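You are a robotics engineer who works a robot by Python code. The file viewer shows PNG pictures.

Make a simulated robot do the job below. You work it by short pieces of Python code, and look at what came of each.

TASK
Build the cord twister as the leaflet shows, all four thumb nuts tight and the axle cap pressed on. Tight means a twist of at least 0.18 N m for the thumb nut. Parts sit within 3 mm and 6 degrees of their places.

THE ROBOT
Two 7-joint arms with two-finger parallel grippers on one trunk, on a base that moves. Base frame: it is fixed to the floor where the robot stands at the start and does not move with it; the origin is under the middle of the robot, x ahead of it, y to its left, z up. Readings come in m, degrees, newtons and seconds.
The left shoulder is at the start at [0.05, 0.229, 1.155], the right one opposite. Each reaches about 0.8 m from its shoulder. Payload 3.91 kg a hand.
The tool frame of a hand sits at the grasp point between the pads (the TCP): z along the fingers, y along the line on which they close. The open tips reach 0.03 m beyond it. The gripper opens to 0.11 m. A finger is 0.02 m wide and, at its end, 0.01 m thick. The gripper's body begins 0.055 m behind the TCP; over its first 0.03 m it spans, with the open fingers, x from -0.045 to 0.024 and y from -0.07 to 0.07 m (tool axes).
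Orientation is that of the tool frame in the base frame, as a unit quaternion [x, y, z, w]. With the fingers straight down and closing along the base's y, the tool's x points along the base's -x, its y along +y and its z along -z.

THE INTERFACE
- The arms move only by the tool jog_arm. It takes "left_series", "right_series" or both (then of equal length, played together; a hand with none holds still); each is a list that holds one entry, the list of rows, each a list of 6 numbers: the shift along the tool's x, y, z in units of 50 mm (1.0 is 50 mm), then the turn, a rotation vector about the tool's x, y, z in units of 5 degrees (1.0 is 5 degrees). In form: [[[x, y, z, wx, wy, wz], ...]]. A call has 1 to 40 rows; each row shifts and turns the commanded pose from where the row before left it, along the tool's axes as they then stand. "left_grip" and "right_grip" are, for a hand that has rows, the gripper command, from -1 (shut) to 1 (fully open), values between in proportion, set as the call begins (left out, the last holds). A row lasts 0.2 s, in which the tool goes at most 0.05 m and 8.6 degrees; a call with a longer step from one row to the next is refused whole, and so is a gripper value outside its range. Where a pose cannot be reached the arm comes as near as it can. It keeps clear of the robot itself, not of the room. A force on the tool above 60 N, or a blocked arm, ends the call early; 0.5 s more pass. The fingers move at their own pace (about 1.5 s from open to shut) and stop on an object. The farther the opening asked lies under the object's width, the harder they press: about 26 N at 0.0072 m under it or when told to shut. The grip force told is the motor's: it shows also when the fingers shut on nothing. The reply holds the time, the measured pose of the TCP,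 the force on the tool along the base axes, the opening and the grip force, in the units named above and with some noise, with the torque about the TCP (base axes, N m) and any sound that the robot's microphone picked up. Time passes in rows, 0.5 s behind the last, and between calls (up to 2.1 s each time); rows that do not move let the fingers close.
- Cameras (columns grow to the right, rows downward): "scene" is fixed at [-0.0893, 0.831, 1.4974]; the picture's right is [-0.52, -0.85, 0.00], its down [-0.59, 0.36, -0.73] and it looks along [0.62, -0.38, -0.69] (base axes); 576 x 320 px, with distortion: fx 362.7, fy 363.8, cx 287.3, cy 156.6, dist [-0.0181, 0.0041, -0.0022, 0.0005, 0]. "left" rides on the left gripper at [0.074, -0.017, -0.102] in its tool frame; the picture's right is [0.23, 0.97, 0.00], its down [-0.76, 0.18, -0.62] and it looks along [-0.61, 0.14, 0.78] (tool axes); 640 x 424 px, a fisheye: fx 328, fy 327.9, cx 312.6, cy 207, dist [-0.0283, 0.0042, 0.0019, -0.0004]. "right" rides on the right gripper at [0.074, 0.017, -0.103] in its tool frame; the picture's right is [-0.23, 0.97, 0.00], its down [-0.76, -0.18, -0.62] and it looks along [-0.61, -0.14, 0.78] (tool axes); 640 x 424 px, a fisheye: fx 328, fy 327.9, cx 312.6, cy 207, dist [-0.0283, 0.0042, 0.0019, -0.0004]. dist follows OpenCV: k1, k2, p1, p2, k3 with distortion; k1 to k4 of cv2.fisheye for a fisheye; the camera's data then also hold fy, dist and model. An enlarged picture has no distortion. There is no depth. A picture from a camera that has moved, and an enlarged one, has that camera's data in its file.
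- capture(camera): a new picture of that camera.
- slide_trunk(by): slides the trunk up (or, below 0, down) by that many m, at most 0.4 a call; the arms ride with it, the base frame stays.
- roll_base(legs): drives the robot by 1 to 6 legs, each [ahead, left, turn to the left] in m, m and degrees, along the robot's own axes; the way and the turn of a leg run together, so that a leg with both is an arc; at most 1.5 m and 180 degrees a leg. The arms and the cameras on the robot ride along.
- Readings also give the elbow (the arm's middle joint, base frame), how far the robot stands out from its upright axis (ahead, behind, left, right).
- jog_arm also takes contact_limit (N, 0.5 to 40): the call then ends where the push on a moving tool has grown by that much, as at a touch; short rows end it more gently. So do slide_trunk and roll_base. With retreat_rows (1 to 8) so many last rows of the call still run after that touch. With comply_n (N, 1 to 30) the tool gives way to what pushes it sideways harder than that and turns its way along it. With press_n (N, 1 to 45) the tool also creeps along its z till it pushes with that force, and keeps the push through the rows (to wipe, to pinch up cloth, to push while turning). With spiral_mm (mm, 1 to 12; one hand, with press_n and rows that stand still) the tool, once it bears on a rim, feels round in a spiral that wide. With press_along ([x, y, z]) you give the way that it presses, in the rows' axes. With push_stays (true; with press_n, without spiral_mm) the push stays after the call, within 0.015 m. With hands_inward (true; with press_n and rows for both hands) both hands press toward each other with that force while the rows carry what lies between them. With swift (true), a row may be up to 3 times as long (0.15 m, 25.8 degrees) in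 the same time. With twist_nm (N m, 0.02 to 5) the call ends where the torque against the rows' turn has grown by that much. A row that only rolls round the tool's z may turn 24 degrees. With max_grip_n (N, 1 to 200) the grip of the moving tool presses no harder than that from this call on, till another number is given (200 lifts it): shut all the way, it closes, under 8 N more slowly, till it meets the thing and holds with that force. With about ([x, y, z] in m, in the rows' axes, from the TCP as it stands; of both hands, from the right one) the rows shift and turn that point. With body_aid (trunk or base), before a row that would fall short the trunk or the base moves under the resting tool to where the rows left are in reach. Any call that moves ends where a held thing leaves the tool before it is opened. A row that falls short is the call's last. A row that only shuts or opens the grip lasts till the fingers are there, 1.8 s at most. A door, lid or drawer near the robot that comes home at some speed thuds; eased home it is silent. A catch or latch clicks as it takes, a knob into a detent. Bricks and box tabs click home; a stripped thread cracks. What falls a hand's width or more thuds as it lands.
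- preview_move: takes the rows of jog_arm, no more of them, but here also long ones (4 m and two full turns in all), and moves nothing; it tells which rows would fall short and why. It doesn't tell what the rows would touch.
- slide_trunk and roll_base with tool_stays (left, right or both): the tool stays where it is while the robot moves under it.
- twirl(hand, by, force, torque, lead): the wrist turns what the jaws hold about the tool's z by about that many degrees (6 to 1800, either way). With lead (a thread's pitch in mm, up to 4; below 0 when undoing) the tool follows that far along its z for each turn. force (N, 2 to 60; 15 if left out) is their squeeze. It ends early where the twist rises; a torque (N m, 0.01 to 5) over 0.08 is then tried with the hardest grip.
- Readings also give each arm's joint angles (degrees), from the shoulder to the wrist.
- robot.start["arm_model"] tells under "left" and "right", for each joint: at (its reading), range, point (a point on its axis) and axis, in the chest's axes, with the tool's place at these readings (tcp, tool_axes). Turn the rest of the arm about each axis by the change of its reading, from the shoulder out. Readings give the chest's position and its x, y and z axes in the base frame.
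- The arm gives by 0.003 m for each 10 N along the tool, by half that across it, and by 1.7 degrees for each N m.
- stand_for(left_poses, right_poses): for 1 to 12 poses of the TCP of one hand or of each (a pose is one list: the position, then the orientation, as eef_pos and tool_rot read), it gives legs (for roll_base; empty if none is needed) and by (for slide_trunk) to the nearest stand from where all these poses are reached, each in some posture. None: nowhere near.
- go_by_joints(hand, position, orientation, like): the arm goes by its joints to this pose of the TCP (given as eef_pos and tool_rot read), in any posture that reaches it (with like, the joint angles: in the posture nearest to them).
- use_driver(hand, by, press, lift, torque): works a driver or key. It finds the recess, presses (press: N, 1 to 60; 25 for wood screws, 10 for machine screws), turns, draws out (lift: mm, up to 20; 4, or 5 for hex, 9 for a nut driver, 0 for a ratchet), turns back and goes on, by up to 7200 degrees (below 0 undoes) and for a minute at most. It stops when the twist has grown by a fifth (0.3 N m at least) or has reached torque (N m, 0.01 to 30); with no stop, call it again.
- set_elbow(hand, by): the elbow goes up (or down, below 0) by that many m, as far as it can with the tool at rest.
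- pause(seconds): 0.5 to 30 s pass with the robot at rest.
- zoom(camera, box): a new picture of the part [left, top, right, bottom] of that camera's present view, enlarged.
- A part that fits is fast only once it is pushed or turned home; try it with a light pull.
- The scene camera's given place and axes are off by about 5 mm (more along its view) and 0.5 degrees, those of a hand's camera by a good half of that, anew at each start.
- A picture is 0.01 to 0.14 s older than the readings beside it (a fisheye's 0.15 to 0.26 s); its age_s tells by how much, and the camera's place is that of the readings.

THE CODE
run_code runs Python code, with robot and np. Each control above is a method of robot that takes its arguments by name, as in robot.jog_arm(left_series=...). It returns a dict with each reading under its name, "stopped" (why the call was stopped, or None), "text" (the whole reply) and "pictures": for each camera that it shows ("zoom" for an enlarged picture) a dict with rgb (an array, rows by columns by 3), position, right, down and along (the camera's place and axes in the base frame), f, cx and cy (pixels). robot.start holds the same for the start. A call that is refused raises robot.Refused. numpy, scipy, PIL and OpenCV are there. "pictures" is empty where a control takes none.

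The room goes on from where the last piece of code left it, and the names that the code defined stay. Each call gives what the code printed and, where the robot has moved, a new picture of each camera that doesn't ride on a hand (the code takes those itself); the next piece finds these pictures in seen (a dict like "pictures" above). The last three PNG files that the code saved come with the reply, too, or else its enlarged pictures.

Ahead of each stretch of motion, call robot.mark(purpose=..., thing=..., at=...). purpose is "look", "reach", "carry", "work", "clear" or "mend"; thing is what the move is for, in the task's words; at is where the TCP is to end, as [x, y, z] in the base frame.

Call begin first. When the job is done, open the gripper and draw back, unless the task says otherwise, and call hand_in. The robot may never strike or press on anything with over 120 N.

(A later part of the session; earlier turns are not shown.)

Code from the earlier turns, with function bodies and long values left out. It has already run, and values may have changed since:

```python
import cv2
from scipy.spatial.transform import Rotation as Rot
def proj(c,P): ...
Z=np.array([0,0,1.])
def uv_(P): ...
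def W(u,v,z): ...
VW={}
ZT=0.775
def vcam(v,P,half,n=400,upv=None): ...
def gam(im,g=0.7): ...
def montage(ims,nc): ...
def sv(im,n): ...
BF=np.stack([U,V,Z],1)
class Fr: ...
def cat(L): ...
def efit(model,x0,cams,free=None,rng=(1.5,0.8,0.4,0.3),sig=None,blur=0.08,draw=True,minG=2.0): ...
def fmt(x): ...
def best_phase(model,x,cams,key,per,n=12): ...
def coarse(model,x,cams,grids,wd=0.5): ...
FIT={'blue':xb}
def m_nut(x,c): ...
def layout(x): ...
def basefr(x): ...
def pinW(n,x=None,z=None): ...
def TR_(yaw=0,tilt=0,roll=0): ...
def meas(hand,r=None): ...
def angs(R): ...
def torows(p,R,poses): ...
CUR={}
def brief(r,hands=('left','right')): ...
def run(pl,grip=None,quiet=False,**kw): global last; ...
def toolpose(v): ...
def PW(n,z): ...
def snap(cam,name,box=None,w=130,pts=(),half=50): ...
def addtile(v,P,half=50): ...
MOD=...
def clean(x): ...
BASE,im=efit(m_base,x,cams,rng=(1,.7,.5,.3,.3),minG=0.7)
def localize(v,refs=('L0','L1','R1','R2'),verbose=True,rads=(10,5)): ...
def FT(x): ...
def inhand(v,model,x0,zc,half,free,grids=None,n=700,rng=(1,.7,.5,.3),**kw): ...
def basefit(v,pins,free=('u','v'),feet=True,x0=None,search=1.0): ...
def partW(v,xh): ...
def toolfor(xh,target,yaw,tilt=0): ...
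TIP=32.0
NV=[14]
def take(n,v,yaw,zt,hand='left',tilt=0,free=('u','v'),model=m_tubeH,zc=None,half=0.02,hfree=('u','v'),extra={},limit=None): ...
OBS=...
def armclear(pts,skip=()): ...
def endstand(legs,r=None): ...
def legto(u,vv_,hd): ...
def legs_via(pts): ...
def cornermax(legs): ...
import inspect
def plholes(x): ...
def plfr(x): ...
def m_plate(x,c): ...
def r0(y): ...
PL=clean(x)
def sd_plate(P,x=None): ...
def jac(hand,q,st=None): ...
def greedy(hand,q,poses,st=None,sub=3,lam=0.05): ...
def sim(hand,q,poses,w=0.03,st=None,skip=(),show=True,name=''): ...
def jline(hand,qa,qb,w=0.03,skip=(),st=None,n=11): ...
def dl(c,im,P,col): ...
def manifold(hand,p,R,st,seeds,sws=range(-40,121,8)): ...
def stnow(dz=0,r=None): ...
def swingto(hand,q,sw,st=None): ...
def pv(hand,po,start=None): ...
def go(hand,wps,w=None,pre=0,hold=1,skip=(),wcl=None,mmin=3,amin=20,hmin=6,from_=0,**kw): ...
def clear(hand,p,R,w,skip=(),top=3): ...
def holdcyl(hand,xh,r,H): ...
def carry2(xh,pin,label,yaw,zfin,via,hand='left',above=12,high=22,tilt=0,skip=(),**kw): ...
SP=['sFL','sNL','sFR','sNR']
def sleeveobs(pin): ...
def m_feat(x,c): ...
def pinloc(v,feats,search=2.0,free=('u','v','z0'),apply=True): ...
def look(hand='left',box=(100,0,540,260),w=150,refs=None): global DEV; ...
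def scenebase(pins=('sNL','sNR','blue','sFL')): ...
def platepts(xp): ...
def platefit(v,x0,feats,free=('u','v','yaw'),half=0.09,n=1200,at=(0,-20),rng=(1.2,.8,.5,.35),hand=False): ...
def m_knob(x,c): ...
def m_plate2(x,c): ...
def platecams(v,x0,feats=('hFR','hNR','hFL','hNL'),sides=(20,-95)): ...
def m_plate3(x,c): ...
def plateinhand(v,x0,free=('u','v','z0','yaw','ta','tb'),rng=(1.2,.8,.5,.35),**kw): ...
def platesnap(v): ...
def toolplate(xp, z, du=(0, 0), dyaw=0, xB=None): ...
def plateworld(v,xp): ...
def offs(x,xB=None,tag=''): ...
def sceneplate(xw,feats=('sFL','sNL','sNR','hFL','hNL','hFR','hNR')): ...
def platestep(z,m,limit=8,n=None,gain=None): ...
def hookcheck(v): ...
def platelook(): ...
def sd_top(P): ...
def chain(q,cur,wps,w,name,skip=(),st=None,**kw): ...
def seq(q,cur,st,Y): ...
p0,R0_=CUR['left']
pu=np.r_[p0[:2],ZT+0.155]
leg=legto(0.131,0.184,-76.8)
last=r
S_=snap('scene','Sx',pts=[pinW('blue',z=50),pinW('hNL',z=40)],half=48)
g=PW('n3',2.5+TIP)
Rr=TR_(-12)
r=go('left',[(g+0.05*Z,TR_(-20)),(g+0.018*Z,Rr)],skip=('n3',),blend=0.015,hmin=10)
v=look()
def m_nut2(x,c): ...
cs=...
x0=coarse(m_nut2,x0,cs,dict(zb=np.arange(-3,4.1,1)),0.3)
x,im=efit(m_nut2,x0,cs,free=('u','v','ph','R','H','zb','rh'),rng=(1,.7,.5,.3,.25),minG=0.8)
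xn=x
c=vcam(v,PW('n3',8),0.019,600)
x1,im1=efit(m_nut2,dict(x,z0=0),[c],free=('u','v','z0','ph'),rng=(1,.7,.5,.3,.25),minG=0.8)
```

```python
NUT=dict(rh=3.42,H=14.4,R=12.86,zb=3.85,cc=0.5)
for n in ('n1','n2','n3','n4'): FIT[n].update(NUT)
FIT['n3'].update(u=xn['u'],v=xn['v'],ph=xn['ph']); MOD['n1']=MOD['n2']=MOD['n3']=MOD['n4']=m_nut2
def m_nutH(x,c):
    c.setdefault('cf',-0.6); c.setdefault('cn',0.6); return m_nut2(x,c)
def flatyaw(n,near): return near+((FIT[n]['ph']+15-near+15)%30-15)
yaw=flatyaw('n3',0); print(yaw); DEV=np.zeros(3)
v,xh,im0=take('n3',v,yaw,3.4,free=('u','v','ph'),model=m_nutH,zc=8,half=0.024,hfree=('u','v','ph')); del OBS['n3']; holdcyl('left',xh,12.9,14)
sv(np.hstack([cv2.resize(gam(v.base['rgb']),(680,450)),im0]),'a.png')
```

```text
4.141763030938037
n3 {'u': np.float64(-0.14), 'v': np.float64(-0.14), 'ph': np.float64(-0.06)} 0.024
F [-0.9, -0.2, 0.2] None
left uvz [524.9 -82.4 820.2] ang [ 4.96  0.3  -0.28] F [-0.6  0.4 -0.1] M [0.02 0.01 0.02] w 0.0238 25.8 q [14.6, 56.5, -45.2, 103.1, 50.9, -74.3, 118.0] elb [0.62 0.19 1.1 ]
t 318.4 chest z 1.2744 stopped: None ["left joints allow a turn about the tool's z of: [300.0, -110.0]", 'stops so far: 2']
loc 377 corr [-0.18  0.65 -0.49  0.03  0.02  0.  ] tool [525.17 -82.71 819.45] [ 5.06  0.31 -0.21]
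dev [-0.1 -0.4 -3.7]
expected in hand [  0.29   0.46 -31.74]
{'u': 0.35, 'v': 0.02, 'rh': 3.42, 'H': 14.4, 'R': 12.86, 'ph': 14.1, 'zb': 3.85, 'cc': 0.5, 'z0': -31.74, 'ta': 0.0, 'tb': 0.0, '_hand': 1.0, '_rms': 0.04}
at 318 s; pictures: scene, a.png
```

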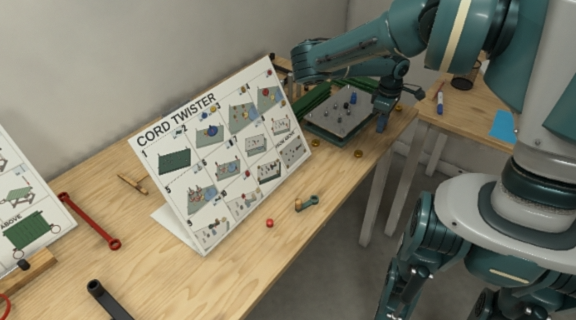

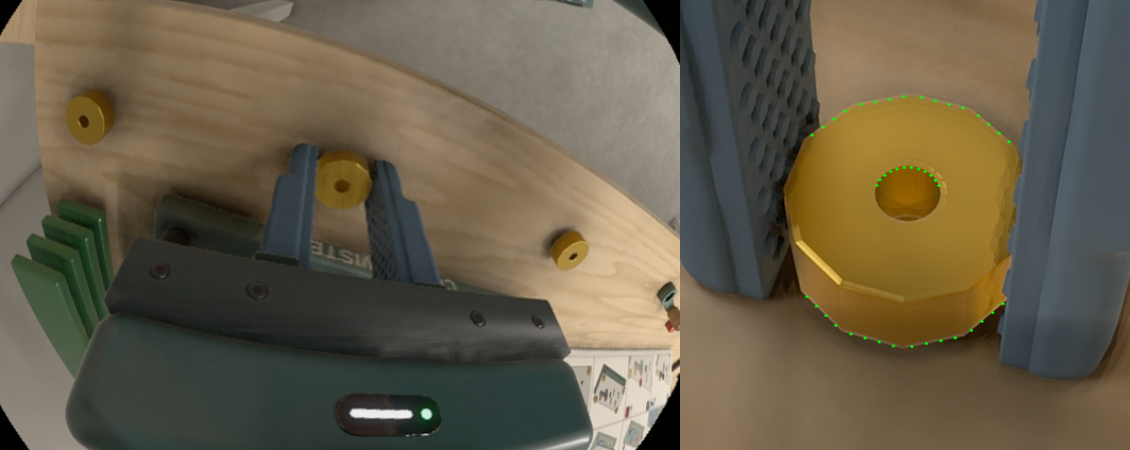

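```python
PT=dict(PL,u=BASE['u']+0.6,v=BASE['v'],z0=49.0,yaw=BASE['yaw']); PT.pop('ta',None); PT.pop('tb',None)
CN=dict(sFL=(72.1,74.1),sNL=(-72.1,74.1),sNR=(-72.1,-164.2),sFR=(72.1,-164.2))
def asmfr(x):  # small correction of the whole assembly about its middle
    c0=basefr(BASE).w([0,-45,49]); Rc_=BF@Rot.from_euler('xyz',[x.get('ra',0),x.get('rb',0),x.get('rz',0)],degrees=True).as_matrix()@BF.T
    return Rc_,c0+BF@np.array([x['du'],x['dv'],x['dz']])*1e-3-Rc_@c0
def m_asm0(c,pt):
    cp=c['position']; k=c['kind']
    if k=='edge': return plfr(pt).seg(*c['edge'],c['n'],0.03)
    if k=='knob':
        f=plfr(pt); at=(0,-48); return cat([f.sil(cp,7.9,3.5,13,n=5,at=at),f.circ(cp,7.9,1.9,-60,60,n=8,at=at),f.circ(cp,7.9,14.55,120,240,n=8,at=at)])
    f=basefr(BASE); a,b,H=layout(BASE)[c['pin']]; at=(a,b)
    if k=='stud': return cat([f.circ(cp,2.0,H,120,240,n=6,at=at),f.sil(cp,2.95,51.5,59,n=6,at=at)])
    if k=='axle': return cat([f.sil(cp,2.95,85,90,n=5,at=at),f.circ(cp,2.0,H,130,230,n=6,at=at)])
    if k=='hook': return f.sil(cp,4.7,52,59,n=5,at=at)
def m_asm(x,c):
    if 'du' not in x: return m_asm0(c,x)
    if 'P0' not in c: c['P0']=m_asm0(c,PT)
    Rc_,t=asmfr(x); P,Tn=c['P0']; return P@Rc_.T+t,Tn@Rc_.T
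def vis2(v,P,w,held):
    p,R=toolpose(v); a=(v.p-p)@R*1e3; b=(np.asarray(P)-p)@R*1e3; q=a+(b-a)*np.linspace(0.02,0.98,200)[:,None]; x,y,z=q.T; ay=np.abs(y); h=w*500
    bad=((np.abs(x)<14)&(ay>h-4)&(ay<h+np.where(z>10,14,19))&(z>-60)&(z<34))|((z<-52)&(x<27)&(ay<72))
    if held: r,z0,z1=held; bad|=(np.hypot(x,y)<r+2)&(z>z0)&(z<z1)
    uv=proj(v.c(),P); return (not bad.any()) and 40<uv[0]<610 and 6<uv[1]<290
NUTON=set(); ASMSKIP=set()
def asmcams(v,held=None,tiles=True):
    w=v.read[v.cam+'_gripper_width'] if v.cam!='scene' else 0; ok=lambda P: vis2(v,P,w,held); cs=[]; f=plfr(PT); names=list(CN)
    def add(P,half,n,**kw):
        if tiles: addtile(v,P,35)
        c=vcam(v,P,half,n); c.update(kw); cs.append(c)
    for i in range(4):
        A,B=np.array(CN[names[i]]+(0,)),np.array(CN[names[(i+1)%4]]+(0,)); k=int(round(np.linalg.norm(B-A)/29))
        for j in range(k):
            a,b=A+(B-A)*j/k,A+(B-A)*(j+1)/k; pts=[f.w(a+(b-a)*t) for t in (0.05,0.5,0.95)]
            nrm=np.cross(B-A,[0,0,-1.]); nrm=f.R@nrm/np.linalg.norm(nrm)*(1 if nrm@(A+B)>0 else -1); mid=pts[1]; out=np.sign((mid-f.w([0,-45,0]))@nrm)*nrm
            if all(ok(P) for P in pts) and (v.p-mid)@out<0.004 and np.linalg.norm(v.p-mid)<0.26: add(mid,0.019,300,kind='edge',edge=(a,b),n=7)
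    for n in SP:
        if n not in NUTON and ok(pinW(n)) and ok(pinW(n,z=51)): add(pinW(n,z=56),0.011,240,kind='stud',pin=n)
    if 'axle' not in ASMSKIP and ok(pinW('blue')) and ok(pinW('blue',z=84)): add(pinW('blue',z=88),0.01,240,kind='axle',pin='blue')
    if all(ok(f.w([a,-48+b,z])) for a,b,z in ((0,0,16),(8,0,2),(-8,0,2),(0,8,2),(0,-8,2))): add(f.w([0,-48,8]),0.016,300,kind='knob')
    return cs
v14=VW['L14']; cs=[c for vw in (v14,) for c in asmcams(vw,tiles=False) if c['kind'] in('edge','knob')]
x,im=efit(m_asm,PT,cs,free=('u','v','yaw'),rng=(1.2,.8,.5,.35),minG=0.7); print({k:round(x[k]-BASE[k],2) for k in ('u','v','yaw')},x['_rms'],len(cs)); PT=clean(x)
def asmloc(v,held=None,free=('du','dv','dz','rz','ra','rb'),search=1.5,apply=True):
    cs=asmcams(v,held); x0=dict(du=0.,dv=0.,dz=0.,rz=0.,ra=0.,rb=0.)
    if search: g=np.linspace(-search,search,5); x0=coarse(m_asm,x0,cs,dict(du=g,dv=g,dz=g[::2]),0.4)
    x,im=efit(m_asm,x0,cs,free=free,rng=(1,.7,.45,.3),minG=0.7,sig=dict(du=3,dv=3,dz=2,rz=.3,ra=.12,rb=.12))
    print('asm',[c['kind'][0] for c in cs],{k:round(float(x[k]),2) for k in free},round(x['_rms'],3))
    if apply: Rc_,t=asmfr(x); v.p=Rc_.T@(v.p-t); v.R=Rc_.T@v.R; CUR[v.cam]=toolpose(v)
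    return x,montage([cv2.resize(i,(160,160),interpolation=cv2.INTER_AREA) for i in im],8)
_addtile=addtile; addtile=lambda *a,**k:None
x,im=asmloc(v14,apply=False); addtile=_addtile; sv(im,'a.png')
```

```text
{'u': np.float64(0.45), 'v': np.float64(0.02), 'yaw': np.float64(-0.12)} 0.034490740887746896 1
asm ['s', 's', 's', 'k'] {'du': 0.19, 'dv': -0.09, 'dz': -0.19, 'rz': -0.22, 'ra': -0.28, 'rb': 0.03} 0.042
at 318 s; pictures: a.png
```

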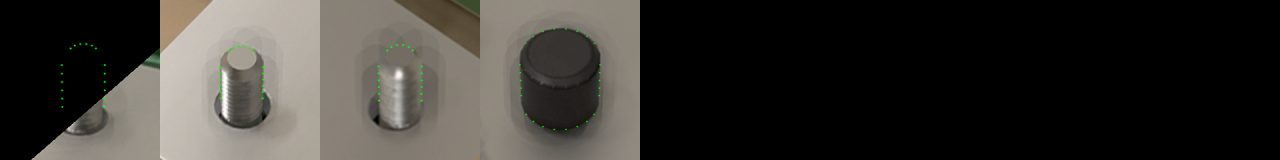

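```python
src=inspect.getsource(asmcams).replace("(v.p-mid)@out<0.004 and np.linalg.norm(v.p-mid)<0.26","not (0.004<(v.p-mid)@out<0.055) and np.linalg.norm(v.p-mid)<0.33")
exec(src)
PT.update(u=BASE['u']+0.6,v=BASE['v'],yaw=BASE['yaw'])
cs=[c for c in asmcams(v14,tiles=False) if c['kind'] in('edge','knob')]
Sx=snap('scene','Sx',pts=[pinW('blue',z=50),pinW('hNL',z=40)],half=48)
x,im=efit(m_asm,PT,cs,free=('u','v','yaw'),rng=(1.2,.8,.5,.35),minG=0.7); print({k:round(x[k]-BASE[k],2) for k in ('u','v','yaw')},x['_rms'],len(cs)); PT=clean(x)
sv(montage([cv2.resize(i,(200,200),interpolation=cv2.INTER_AREA) for i in im],7),'a.png')
cs=platecams(v14,PT,('sNL','sNR','hNL','hNR','hFL'),sides=None); x,im=efit(m_plate3,PT,cs,free=('u','v','yaw'),rng=(.5,.35),minG=0.7); print({k:round(x[k]-BASE[k],2) for k in ('u','v','yaw')},x['_rms']); sv(np.hstack(im),'b.png')
```

```text
Traceback (most recent call last):
  File "code189", line 4, in <module>
    cs=[c for c in asmcams(v14,tiles=False) if c['kind'] in('edge','knob')]
                   ~~~~~~~^^^^^^^^^^^^^^^^^
TypeError: asmcams.<locals>.add() got multiple values for argument 'n'
at 318 s; pictures: none, as the robot has not moved
```

```python
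src=src.replace("def add(P,half,n,**kw)","def add(P,half,npx,**kw)").replace("c=vcam(v,P,half,n)","c=vcam(v,P,half,npx)"); exec(src)
cs=[c for c in asmcams(v14,tiles=False) if c['kind'] in('edge','knob')]
x,im=efit(m_asm,PT,cs,free=('u','v','yaw'),rng=(1.2,.8,.5,.35),minG=0.7); print({k:round(x[k]-BASE[k],2) for k in ('u','v','yaw')},x['_rms'],len(cs)); PT=clean(x)
sv(montage([cv2.resize(i,(200,200),interpolation=cv2.INTER_AREA) for i in im],7),'a.png')
cs=platecams(v14,PT,('sNL','sNR','hNL','hNR','hFL'),sides=None); x,im=efit(m_plate3,PT,cs,free=('u','v','yaw'),rng=(.5,.35),minG=0.7); print({k:round(x[k]-BASE[k],2) for k in ('u','v','yaw')},x['_rms']); sv(np.hstack(im),'b.png')
```

```text
{'u': np.float64(0.68), 'v': np.float64(-0.07), 'yaw': np.float64(0.05)} 0.05919730100694558 18
{'u': np.float64(0.6), 'v': np.float64(0.06), 'yaw': np.float64(0.09)} 0.11913606661424045
at 318 s; pictures: a.png, b.png
```

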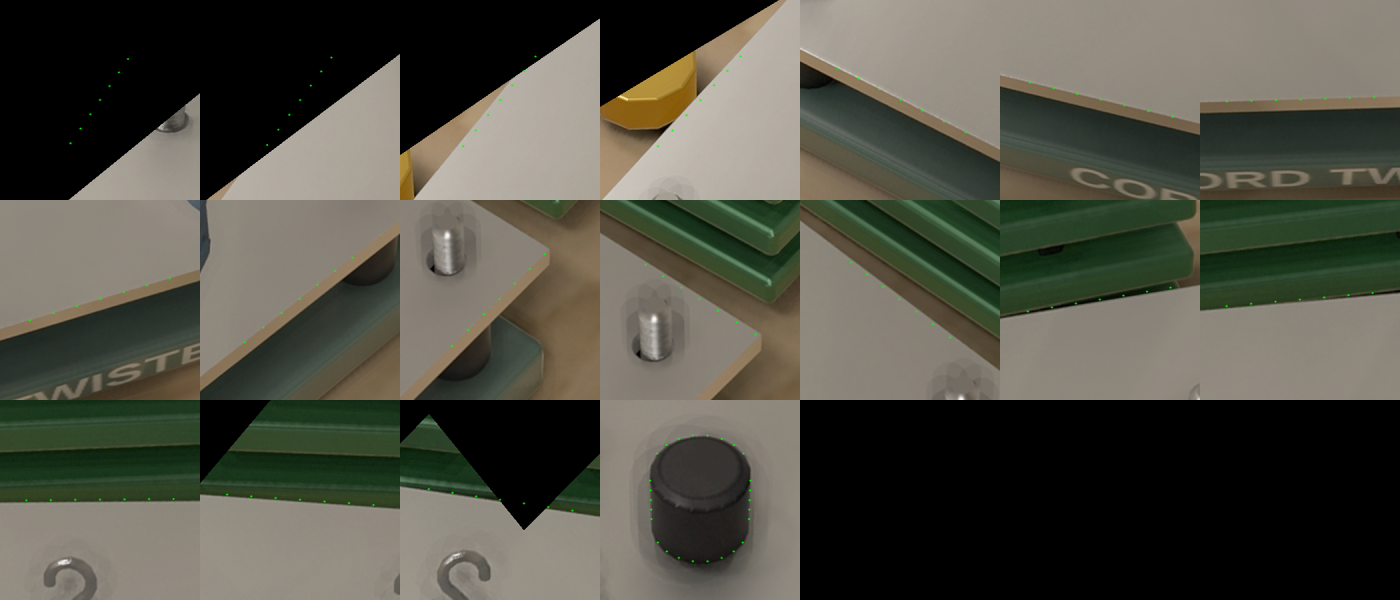

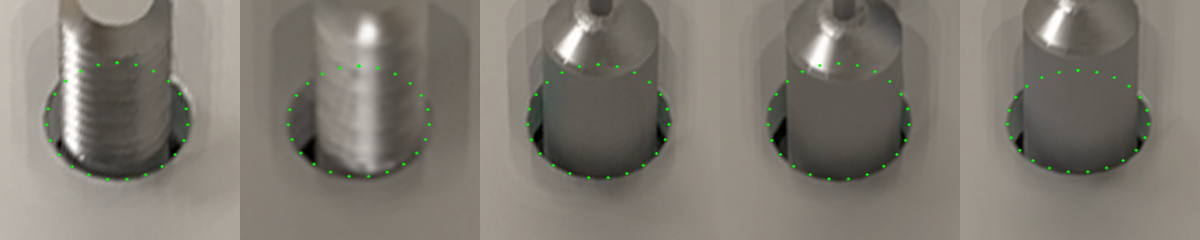

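```python
HELD=(13,17,33)
def look2(held=HELD,wood=False,search=1.5):
    global DEV
    old=CUR['left'][0].copy(); NV[0]+=1; v=snap('left','L'+str(NV[0]),(100,0,540,260) if wood else (230,60,410,240),w=150 if wood else 120)
    if wood: localize(v,('L0','L1','R1','R2','L5','L12'))
    x,v.aim=asmloc(v,held,search=search); DEV=CUR['left'][0]-old; print('tool',(uv_(CUR['left'][0])*1e3).round(2),angs(CUR['left'][1]),'dev',(uv_(DEV)*1e3).round(1)); return v
def nutoff(v,xh,pin,free=('u','v','ph')):
    xh,im=inhand(v,m_nutH,xh,8,0.024,list(free),n=450,rng=(.8,.5,.3)); o,Rp=partW(v,xh); e=uv_(o-pinW(pin))*1e3
    print('in hand',{k:round(float(xh[k]),2) for k in free},'bottom-studtop',e.round(2)); return xh,e,im
p0,R0_=CUR['left']; yaw=20
r=carry2(xh,'sFR','thumb nut',yaw,58,[(p0+0.085*Z,R0_),(W(0.62,-0.15,ZT+0.125),TR_(12))],above=8,high=18,hmin=12,hold=2)
v=look2(); xh,e,im=nutoff(v,xh,'sFR'); sv(v.aim,'a.png'); sv(np.hstack([cv2.resize(gam(v.base['rgb']),(680,450)),im]),'b.png')
```

```text
sim rows 9 end q [ 33.  55. -38.  72.  62. -83. 102.] sw -19 margin J6 29 @5 arm ((103, 'leaf'), 1) hand ((19.5, 'slatB'), 8) maxstep 9.0
left err mm [-2.5  1.5  0.8]
left uvz [ 689.3 -156.9  889.4] ang [19.94 -0.13 -0.3 ] F [0.2 0.7 0. ] M [0.   0.01 0.04] w 0.0237 25.5 q [32.6, 55.6, -37.4, 73.8, 62.3, -82.5, 102.3] elb [0.63 0.14 1.13]
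t 320.7 chest z 1.2748 stopped: None ["left joints allow a turn about the tool's z of: [280.0, -70.0]", 'stops so far: 2']
q-pred [-1.  1.  0.  1.  0.  0.  1.] arm ('leaf', 108)
asm ['e', 'e', 'e', 'e', 'e', 'e', 'e', 'e', 'e', 's', 'a', 'k'] {'du': -1.11, 'dv': 1.01, 'dz': 1.15, 'rz': 0.0, 'ra': 0.17, 'rb': 0.05} 0.021
tool [ 691.78 -157.58  890.43] [19.86 -0.06 -0.41] dev [-0.   0.8  1.9]
in hand {'u': 0.55, 'v': 0.24, 'ph': 13.95} bottom-studtop [0.19 0.89 9.88]
at 321 s; pictures: scene, a.png, b.png
```

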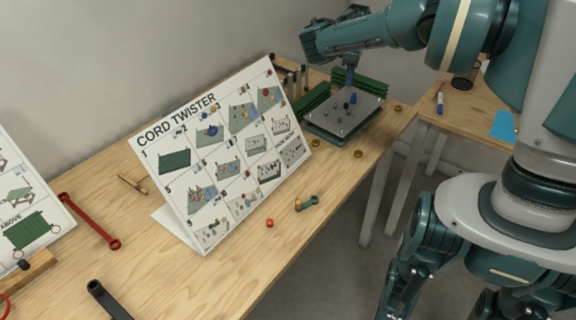

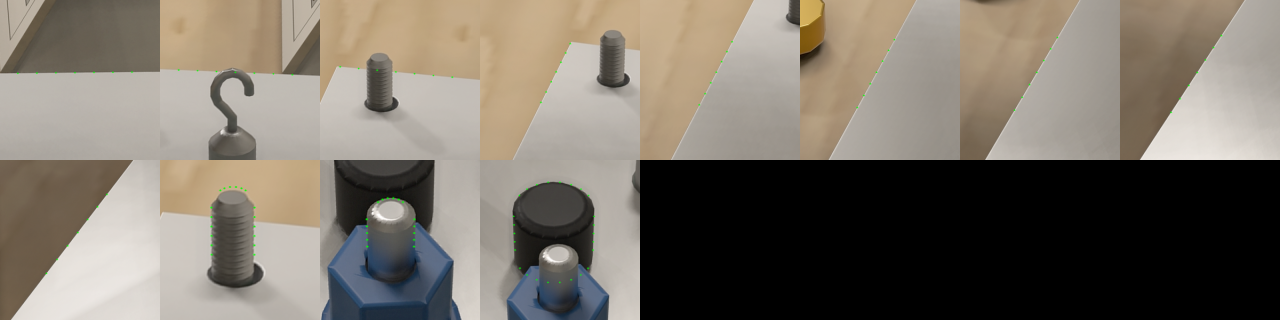

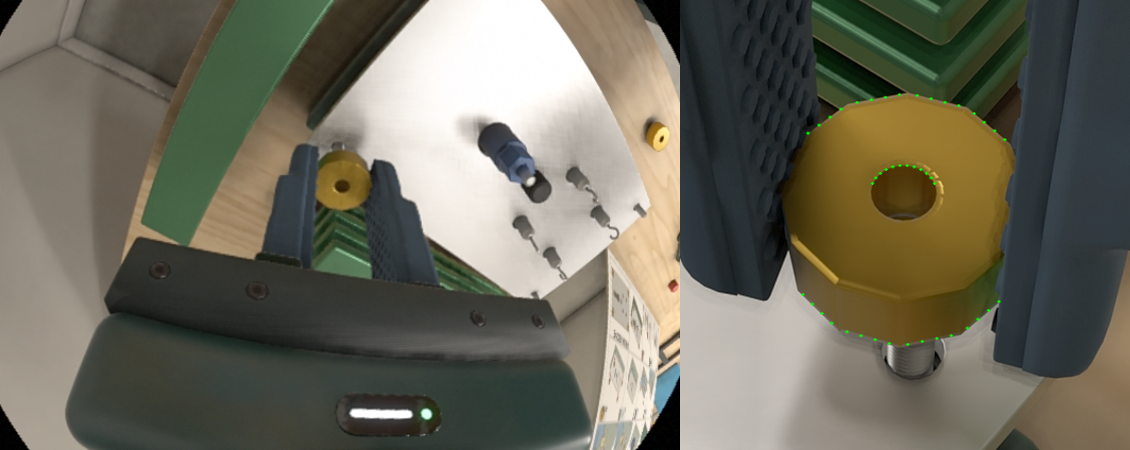

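```python
src=src.replace("not (0.004<(v.p-mid)@out<0.055)","not (0.004<(v.p-mid)@out<0.016)").replace("    if 'axle' not in","""    for n in SP:
        a_,b_,_=plholes(PT)[n]; P=f.w([a_,b_,0]); d_=v.p-P; d_[2]=0; d_/=np.linalg.norm(d_)
        if n not in NUTON and np.linalg.norm(P-v.p)<0.19 and vis2(v,P+0.004*d_,w,(held[0]-3,held[1],held[2]-4) if held else None): add(P,0.008,240,kind='hole',pin=n)
    if 'axle' not in""")
exec(src)
_m0=m_asm0
def m_asm0(c,pt):
    if c['kind']=='hole': a,b,r_=plholes(pt)[c['pin']]; return plfr(pt).circ(c['position'],3.85,0,-65,65,n=12,at=(a,b))
    return _m0(c,pt)
dv=DEV.copy(); v=look2(); DEV=dv; xh,e,im=nutoff(v,xh,'sFR'); sv(v.aim,'a.png')
```

```text
asm ['e', 'e', 'e', 'e', 'e', 'e', 'e', 'e', 'e', 'e', 'e', 's', 'h', 'a', 'k'] {'du': -1.05, 'dv': 0.03, 'dz': 1.55, 'rz': -0.04, 'ra': 0.25, 'rb': -0.04} 0.021
tool [ 691.89 -156.49  890.09] [19.9   0.06 -0.45] dev [ 0.1  1.1 -0.3]
in hand {'u': 0.55, 'v': 0.24, 'ph': 14.03} bottom-studtop [0.24 1.93 9.53]
at 321 s; pictures: a.png
```

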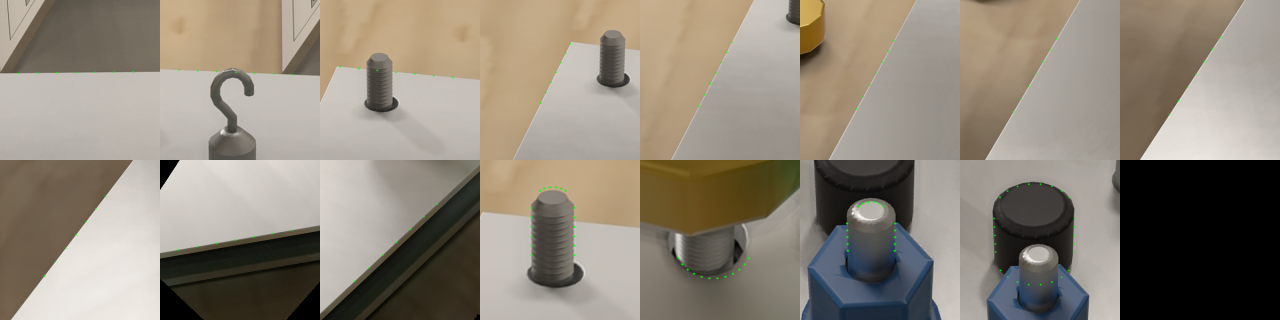

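```python
def overlay(v,P,half,curves,n=600):
    addtile(v,P,30); c=vcam(v,P,half,n); im=gam(c['rgb'],0.6).copy()
    for Pc,col in curves(c):
        for q in proj(c,Pc): cv2.circle(im,(int(round(q[0]*16)),int(round(q[1]*16))),16,col,-1,cv2.LINE_AA,4)
    return im
f=plfr(PT); fb=basefr(BASE); a_,b_,_=plholes(PT)['sFR']
cur_=lambda c:[(f.circ(c['position'],3.8,0,at=(a_,b_))[0],(0,255,0)),(fb.sil(c['position'],2.95,49,54,at=(a_,b_))[0],(255,0,0)),(f.seg((72.1,-164.2,0),(0,-164.2,0),60,0)[0],(0,255,255)),(f.seg((72.1,-164.2,-5),(0,-164.2,-5),60,0)[0],(255,0,255))]
im1=overlay(v,f.w([a_,b_,0]),0.012,cur_); im2=overlay(v,f.w([40,-164,0]),0.015,cur_); im3=overlay(v,f.w([5,-164,0]),0.015,cur_)
sv(np.hstack([im1,im2,im3]),'a.png')
Sx=snap('scene','Sx',pts=[pinW('blue',z=50),pinW('hNL',z=40)],half=48); xBs,ims=basefit(Sx,['sFL','sNL','sNR'],('u','v','yaw'),feet=False)
c=vcam(Sx,pinW('sFR',z=66),0.025,600); im=gam(c['rgb']).copy(); xw=dict(xh); o,Rp=partW(v,xh); fn=Fr(o,Rp)
for q in proj(c,np.vstack([fn.poly(12,12.86,xh['ph'],13.9,k=3)[0],fn.poly(12,12.86,xh['ph'],4.35,k=3)[0],fb.sil(c['position'],2.95,49,60,at=(a_,b_))[0]])): cv2.circle(im,(int(q[0]),int(q[1])),1,(0,255,0),-1)
sv(im,'b.png')
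```

```text
base {'u': np.float64(-0.1), 'v': np.float64(0.39), 'yaw': np.float64(-0.01)} 0.053
at 321 s; pictures: a.png, b.png
```

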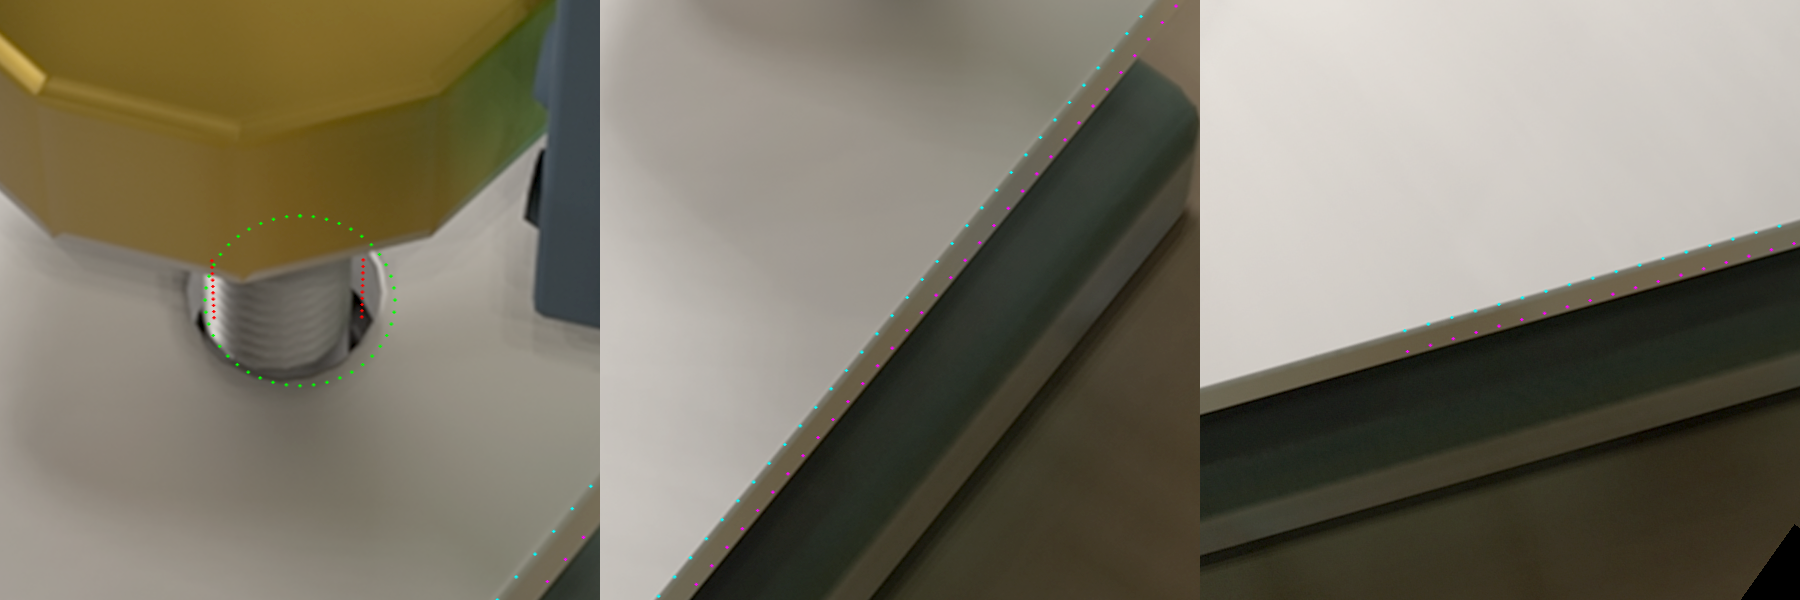

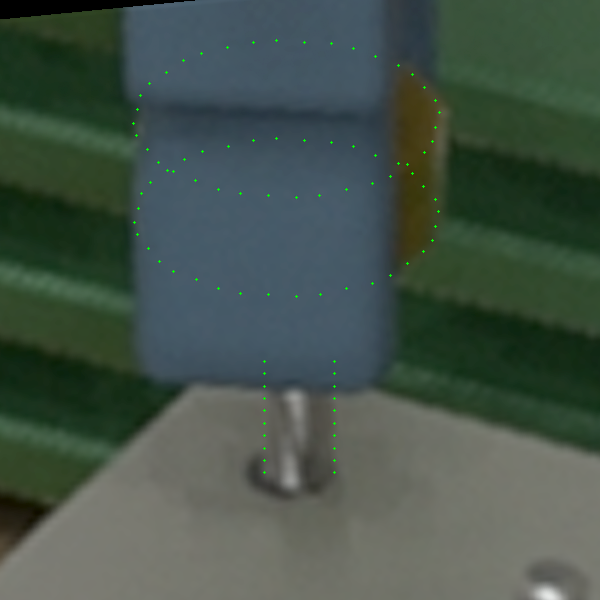

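```python
p0,R0_=CUR['left']; Rt=TR_(20); tip0=partW(v,xh)[0]+W(-0.0003,-0.0013,0); p1=toolfor(xh,tip0,20)[0]
pl={'left':[(p1-0.002*Z,Rt),(p1-0.006*Z,Rt),(p1-0.008*Z,Rt)]+[(p1-(0.008+0.002*k)*Z,Rt) for k in range(1,7)]}
r=run(pl,contact_limit=4)
v=look2(); xh,e,im=nutoff(v,xh,'sFR'); sv(v.aim,'a.png'); sv(np.hstack([cv2.resize(gam(v.base['rgb']),(680,450)),im]),'b.png')
```

```text
left err mm [-1.8 -1.1  9.6]
left uvz [ 689.8 -159.1  879.7] ang [19.84  0.07  0.15] F [ 0.4 -0.5 -0.2] M [-0.   -0.01  0.02] w 0.0237 26.1 q [33.1, 54.1, -37.8, 71.3, 61.6, -82.0, 101.3] elb [0.63 0.13 1.12]
t 322.4 chest z 1.2747 stopped: stopped in row 6 (left hand): the force on the tool changed by as much as was asked; the commanded pose now lies on the row's line, as far along as the tool got ["left joints allow a turn about the tool's z of: [270.0, -130.0]", 'stops so far: 2', "stopped in row 6 (left hand): the force on the tool changed by as much as was asked; the commanded pose now lies on the row's line, as far along as the tool got"]
asm ['e', 'e', 'e', 'e', 'e', 'e', 'e', 'e', 'e', 'a', 'k'] {'du': -0.34, 'dv': 0.41, 'dz': 1.55, 'rz': 0.03, 'ra': -0.04, 'rb': -0.34} 0.019
tool [ 691.53 -159.67  879.27] [19.86  0.42  0.3 ] dev [ 1.7 -0.6 -0.4]
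in hand {'u': 0.62, 'v': 0.25, 'ph': 14.12} bottom-studtop [-0.38 -0.89 -1.29]
at 322 s; pictures: scene, a.png, b.png
```

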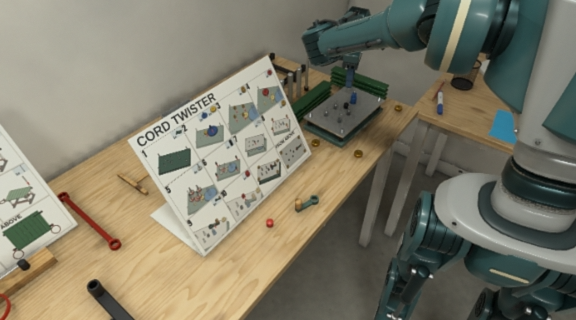

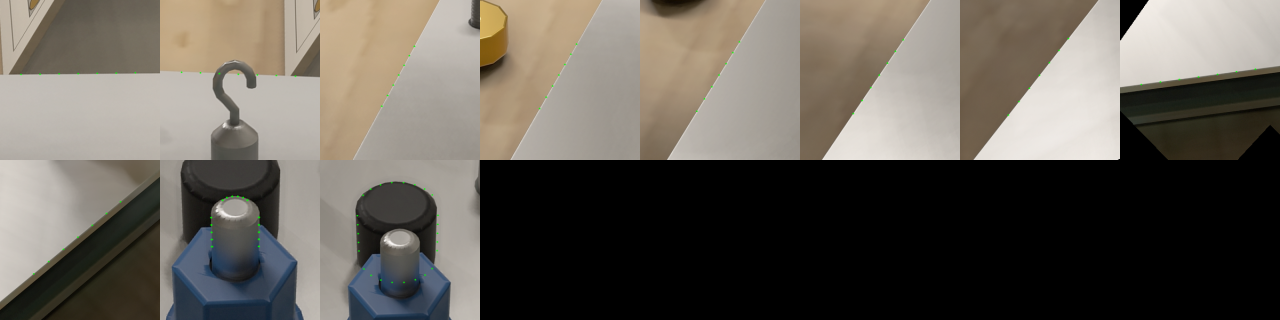

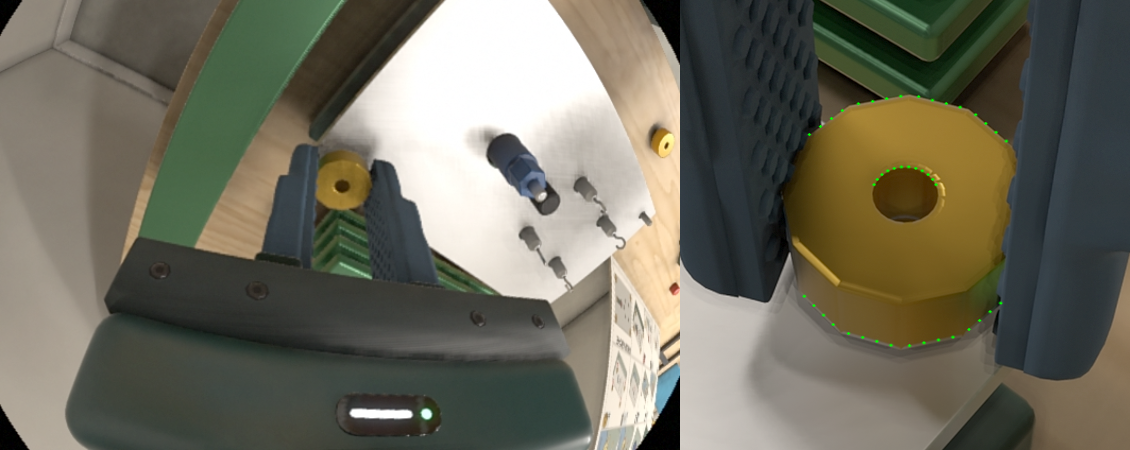

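```python
robot.mark(purpose='work',thing='thumb nut',at=pinW('sFR',z=49+35).tolist())
p0,R0_=CUR['left']; p1=p0+W(0.0002,0.0007,0)
def presscall(pl,**kw):
    global last
    r=robot.jog_arm(left_series=[torows(*CUR['left'],pl)],**kw); last=r; brief(r,('left',)); CUR['left']=meas('left',r); return r
r=presscall([(p1,R0_)]*5,press_n=5)
v=look2(wood=True); xh,e,im=nutoff(v,xh,'sFR'); sv(v.aim,'a.png'); sv(np.hstack([cv2.resize(gam(v.base['rgb']),(680,450)),im]),'b.png')
```

```text
left uvz [ 689.8 -158.4  873.3] ang [19.84  0.03  0.26] F [-0.4  0.9 -0.7] M [ 0.06 -0.01  0.  ] w 0.0237 26.2 q [32.7, 53.6, -37.9, 70.5, 61.3, -81.1, 100.9] elb [0.63 0.13 1.12]
t 323.7 chest z 1.2748 stopped: None ["left joints allow a turn about the tool's z of: [270.0, -130.0]", 'stops so far: 2']
loc 29 corr [ 1.26 -0.57  0.67  0.01 -0.15  0.07] tool [ 692.16 -159.89  873.63] [19.99 -0.15  0.2 ]
asm ['e', 'e', 'e', 'e', 'e', 'e', 'e', 'e', 'a', 'k'] {'du': 0.27, 'dv': -1.36, 'dz': -0.24, 'rz': 0.1, 'ra': 0.08, 'rb': -0.56} 0.033
tool [ 692.04 -158.57  873.51] [19.89  0.39  0.32] dev [ 2.3 -0.1  0.2]
in hand {'u': 0.57, 'v': 0.22, 'ph': 15.13} bottom-studtop [ 0.11  0.18 -7.04]
at 324 s; pictures: scene, a.png, b.png
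```

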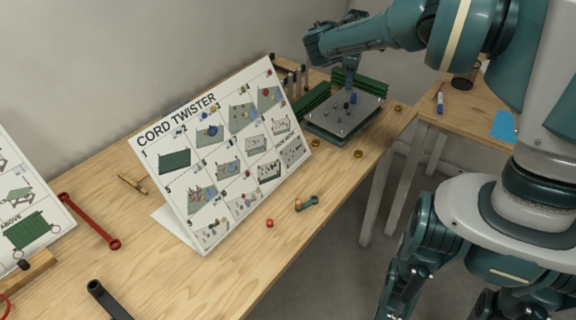

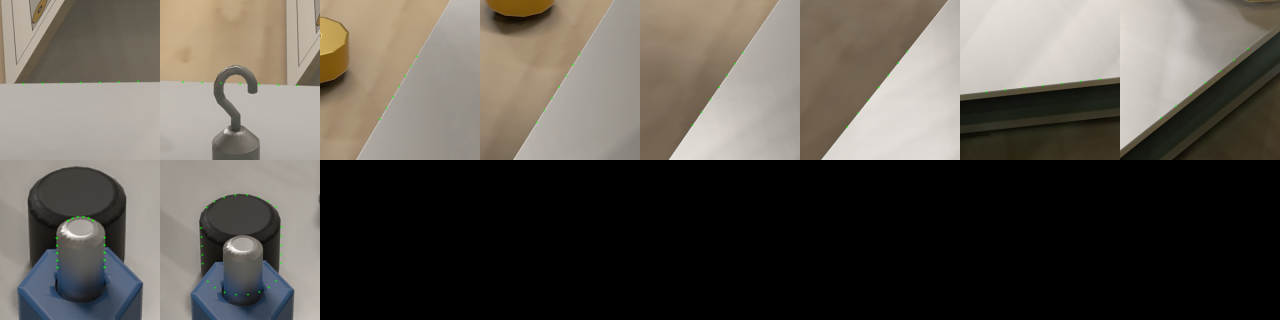

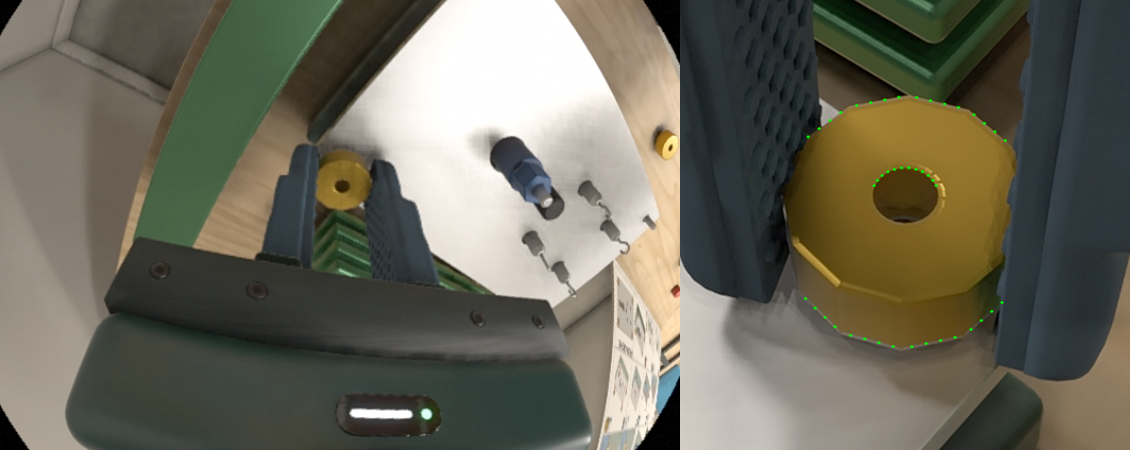

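```python
def tw(by,lead=0.6,torque=0.25,force=15):
    global last
    r=robot.twirl(hand='left',by=by,force=force,torque=torque,lead=lead); last=r; brief(r,('left',)); CUR['left']=meas('left',r); return r
def nutfit(v,pin,z0,ph=None):
    b=uv_(pinW(pin))*1e3; P=pinW(pin,z=z0+9); addtile(v,P,45); c=vcam(v,P,0.024,500); x=dict(NUT,u=b[0],v=b[1],z0=z0,ph=0.)
    x['ph']=best_phase(lambda x,c:FT(x).poly(12,x['R'],x['ph'],x['H']-0.5,k=4),x,[c],'ph',30,15) if ph is None else ph
    x=coarse(m_nutH,x,[c],dict(z0=np.arange(-4,4.1,0.7)),0.3); x,im=efit(m_nutH,x,[c],free=('u','v','z0','ph'),rng=(.8,.5,.3),sig=dict(u=.1,v=.1),minG=0.8)
    print('nut',pin,'z0',round(x['z0'],2),'ph',round(x['ph'],1),'off',round(x['u']-b[0],2),round(x['v']-b[1],2),round(x['_rms'],3)); return x,im[0]
def scenenut(pin,half=0.03):
    Sx=snap('scene','Sx',pts=[pinW(pin,z=58)],half=48); c=vcam(Sx,pinW(pin,z=58),half,500); return Sx,gam(c['rgb'])
r=tw(720); NUTON.add('sFR')
v=look2(wood=True); x,im=nutfit(v,'sFR',52); Sx,im2=scenenut('sFR'); sv(np.hstack([cv2.resize(gam(v.base['rgb']),(755,500)),im,im2]),'b.png')
```

```text
left uvz [ 690.7 -157.4  871.5] ang [-160.06    0.34   -0.24] F [ 0.1  0.4 -0.3] M [0.01 0.02 0.02] w 0.037 0.2 q [32.0, 53.0, -36.8, 70.5, 60.2, -81.4, -79.1] elb [0.62 0.13 1.12]
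t 361.4 chest z 1.2754 stopped: None ['stops so far: 2', 'fingers rolled: 720.0', 'strokes: 5']
loc 87 corr [ 1.78  1.58 -1.32  0.13 -0.09  0.02] tool [ 692.33 -157.82  871.11] [-160.09    0.38   -0.21]
asm ['e', 'e', 'e', 'k'] {'du': 1.89, 'dv': -0.75, 'dz': 2.27, 'rz': 0.07, 'ra': 0.0, 'rb': 0.02} 0.014
tool [ 690.29 -157.12  868.87] [-160.16    0.4    -0.2 ] dev [-0.4  0.3 -2.6]
nut sFR z0 49.71 ph 19.3 off -0.77 0.0 0.115
at 361 s; pictures: scene, b.png
```

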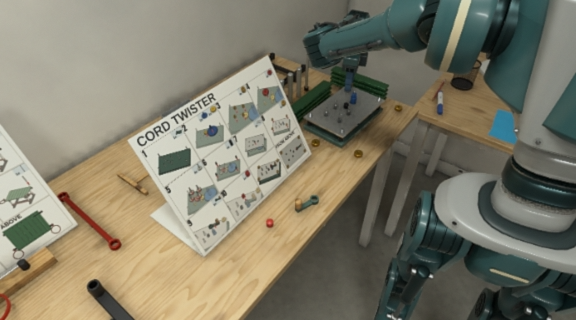

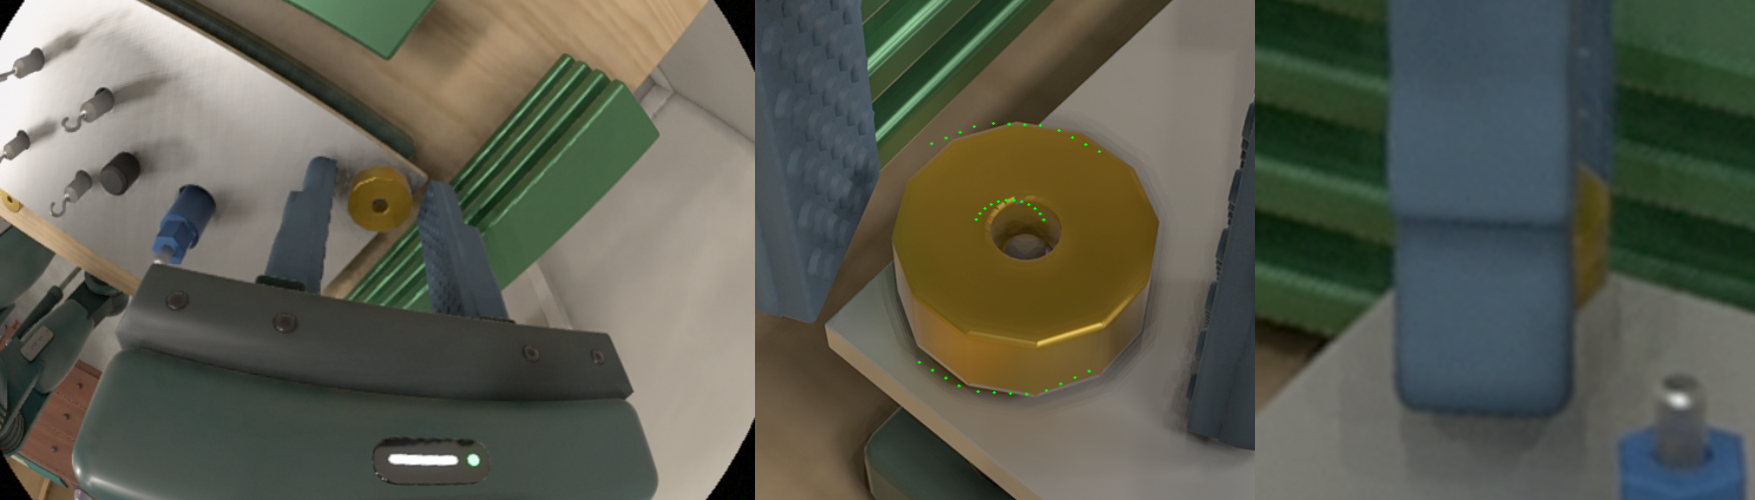

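```python
def lookw(box=(60,0,580,270)):
    NV[0]+=1; v=snap('left','L'+str(NV[0]),box,w=130); localize(v,('L0','L1','R1','R2','L5','L11','L12','L10')); CUR['left']=toolpose(v); return v
v=lookw(); x,im=nutfit(v,'sFR',52); x_,aim=asmloc(v,HELD,apply=False,free=('du','dv','dz'),search=0)
def studin(v,pin,x):
    c=vcam(v,pinW(pin,z=62),0.008,500); im=gam(c['rgb'],0.5).copy(); f=Fr(W(x['u']*1e-3,x['v']*1e-3,ZT),BF)
    for z,r_,col in ((61.1,2.0,(0,255,0)),(x['z0']+13.9,3.42,(255,255,0))):
        for q in proj(c,f.circ(c['position'],r_,z)[0]): cv2.circle(im,(int(q[0]),int(q[1])),1,col,-1)
    return im
sv(np.hstack([im,studin(v,'sFR',x)]),'b.png'); sv(aim,'a.png'); print(last['text'])
```

```text
loc 146 corr [ 1.51  1.56 -1.09  0.11 -0.15  0.09] tool [ 692.21 -157.9   871.33] [-160.02    0.41   -0.15]
nut sFR z0 51.39 ph 11.5 off -0.08 -0.01 0.074
asm ['e', 'e', 'e', 'k'] {'du': -0.67, 'dv': 0.21, 'dz': -0.06} 0.04
clock: 361.4
left_eef_pos: [0.6994, 0.1128, 0.8715]
left_tool_rot: [0.934, 0.358, 0.002, -0.003]
left_contact_force: [0.0, 0.4, -0.3]
left_mean force: [-0.1, -0.09, -0.17]
left_moment: [0.0, 0.02, 0.02]
left_gripper_width: 0.037
left_gripper_force: 0.2
left_joint angles: [32.0, 53.0, -36.8, 70.5, 60.2, -81.4, -79.1]
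left_elbow: [0.5308, 0.3537, 1.1192]
right_eef_pos: [0.1922, -0.1741, 1.2336]
right_tool_rot: [0.545, 0.838, -0.002, 0.002]
right_contact_force: [0.0, 0.4, -0.2]
right_mean force: [0.05, -0.03, -0.01]
right_moment: [0.0, 0.01, 0.01]
right_gripper_width: 0.0296
right_gripper_force: 0.0
right_joint angles: [107.8, 34.8, -84.1, 105.8, -71.5, 101.2, -95.2]
right_elbow: [-0.0892, -0.2524, 1.3607]
trunk travel left (down, up): [-0.495, 0.008]
robot x, y, heading: [0.051, 0.2222, -54.4]
stands out: [0.521, 0.295, 0.564, 0.449]
chest position: [0.0517, 0.2209, 1.2754]
chest axes: [[0.5781, -0.816, 0.0], [0.816, 0.5781, 0.0], [0.0, 0.0, 1.0]]
stops so far: 2
fingers rolled: 720.0
strokes: 5
at 361 s; pictures: b.png, a.png
```

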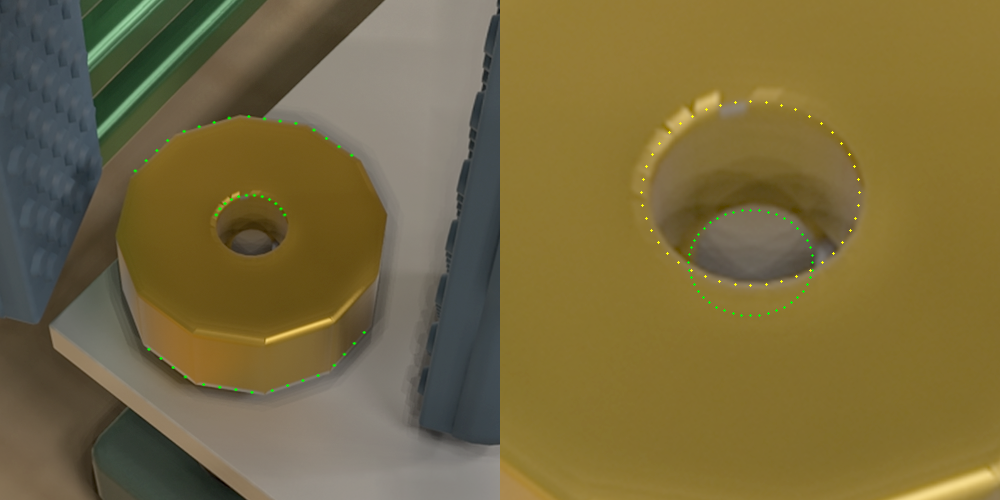

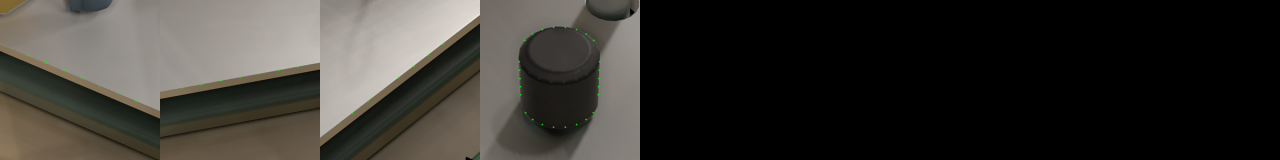

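```python
r=tw(1260,lead=0.3); print(r['text'].split('stops so far')[1])
v=lookw(); x,im=nutfit(v,'sFR',50); Sx,im2=scenenut('sFR'); sv(np.hstack([cv2.resize(gam(v.base['rgb']),(755,500)),im,studin(v,'sFR',x)]),'b.png')
```

```text
left uvz [ 690.7 -157.6  869.8] ang [-150.92    0.82   -0.12] F [-0.9 -0.2 -0.5] M [ 0.01 -0.01 -0.01] w 0.0366 0.2 q [29.5, 50.4, -30.9, 70.1, 55.8, -83.8, -71.5] elb [0.62 0.13 1.1 ]
t 414.9 chest z 1.2754 stopped: the twist at the wrist rose to the torque asked for ['stops so far: 2', 'fingers rolled: 754.0', 'strokes: 6', 'stopped: the twist at the wrist rose to the torque asked for']
: 2
fingers rolled: 754.0
strokes: 6
stopped: the twist at the wrist rose to the torque asked for
loc 223 corr [ 1.52  1.96  0.89  0.11 -0.02  0.14] tool [ 692.76 -157.64  869.43] [-150.89    0.92   -0.22]
nut sFR z0 48.88 ph 19.7 off -0.29 0.01 0.058
at 415 s; pictures: scene, b.png
```

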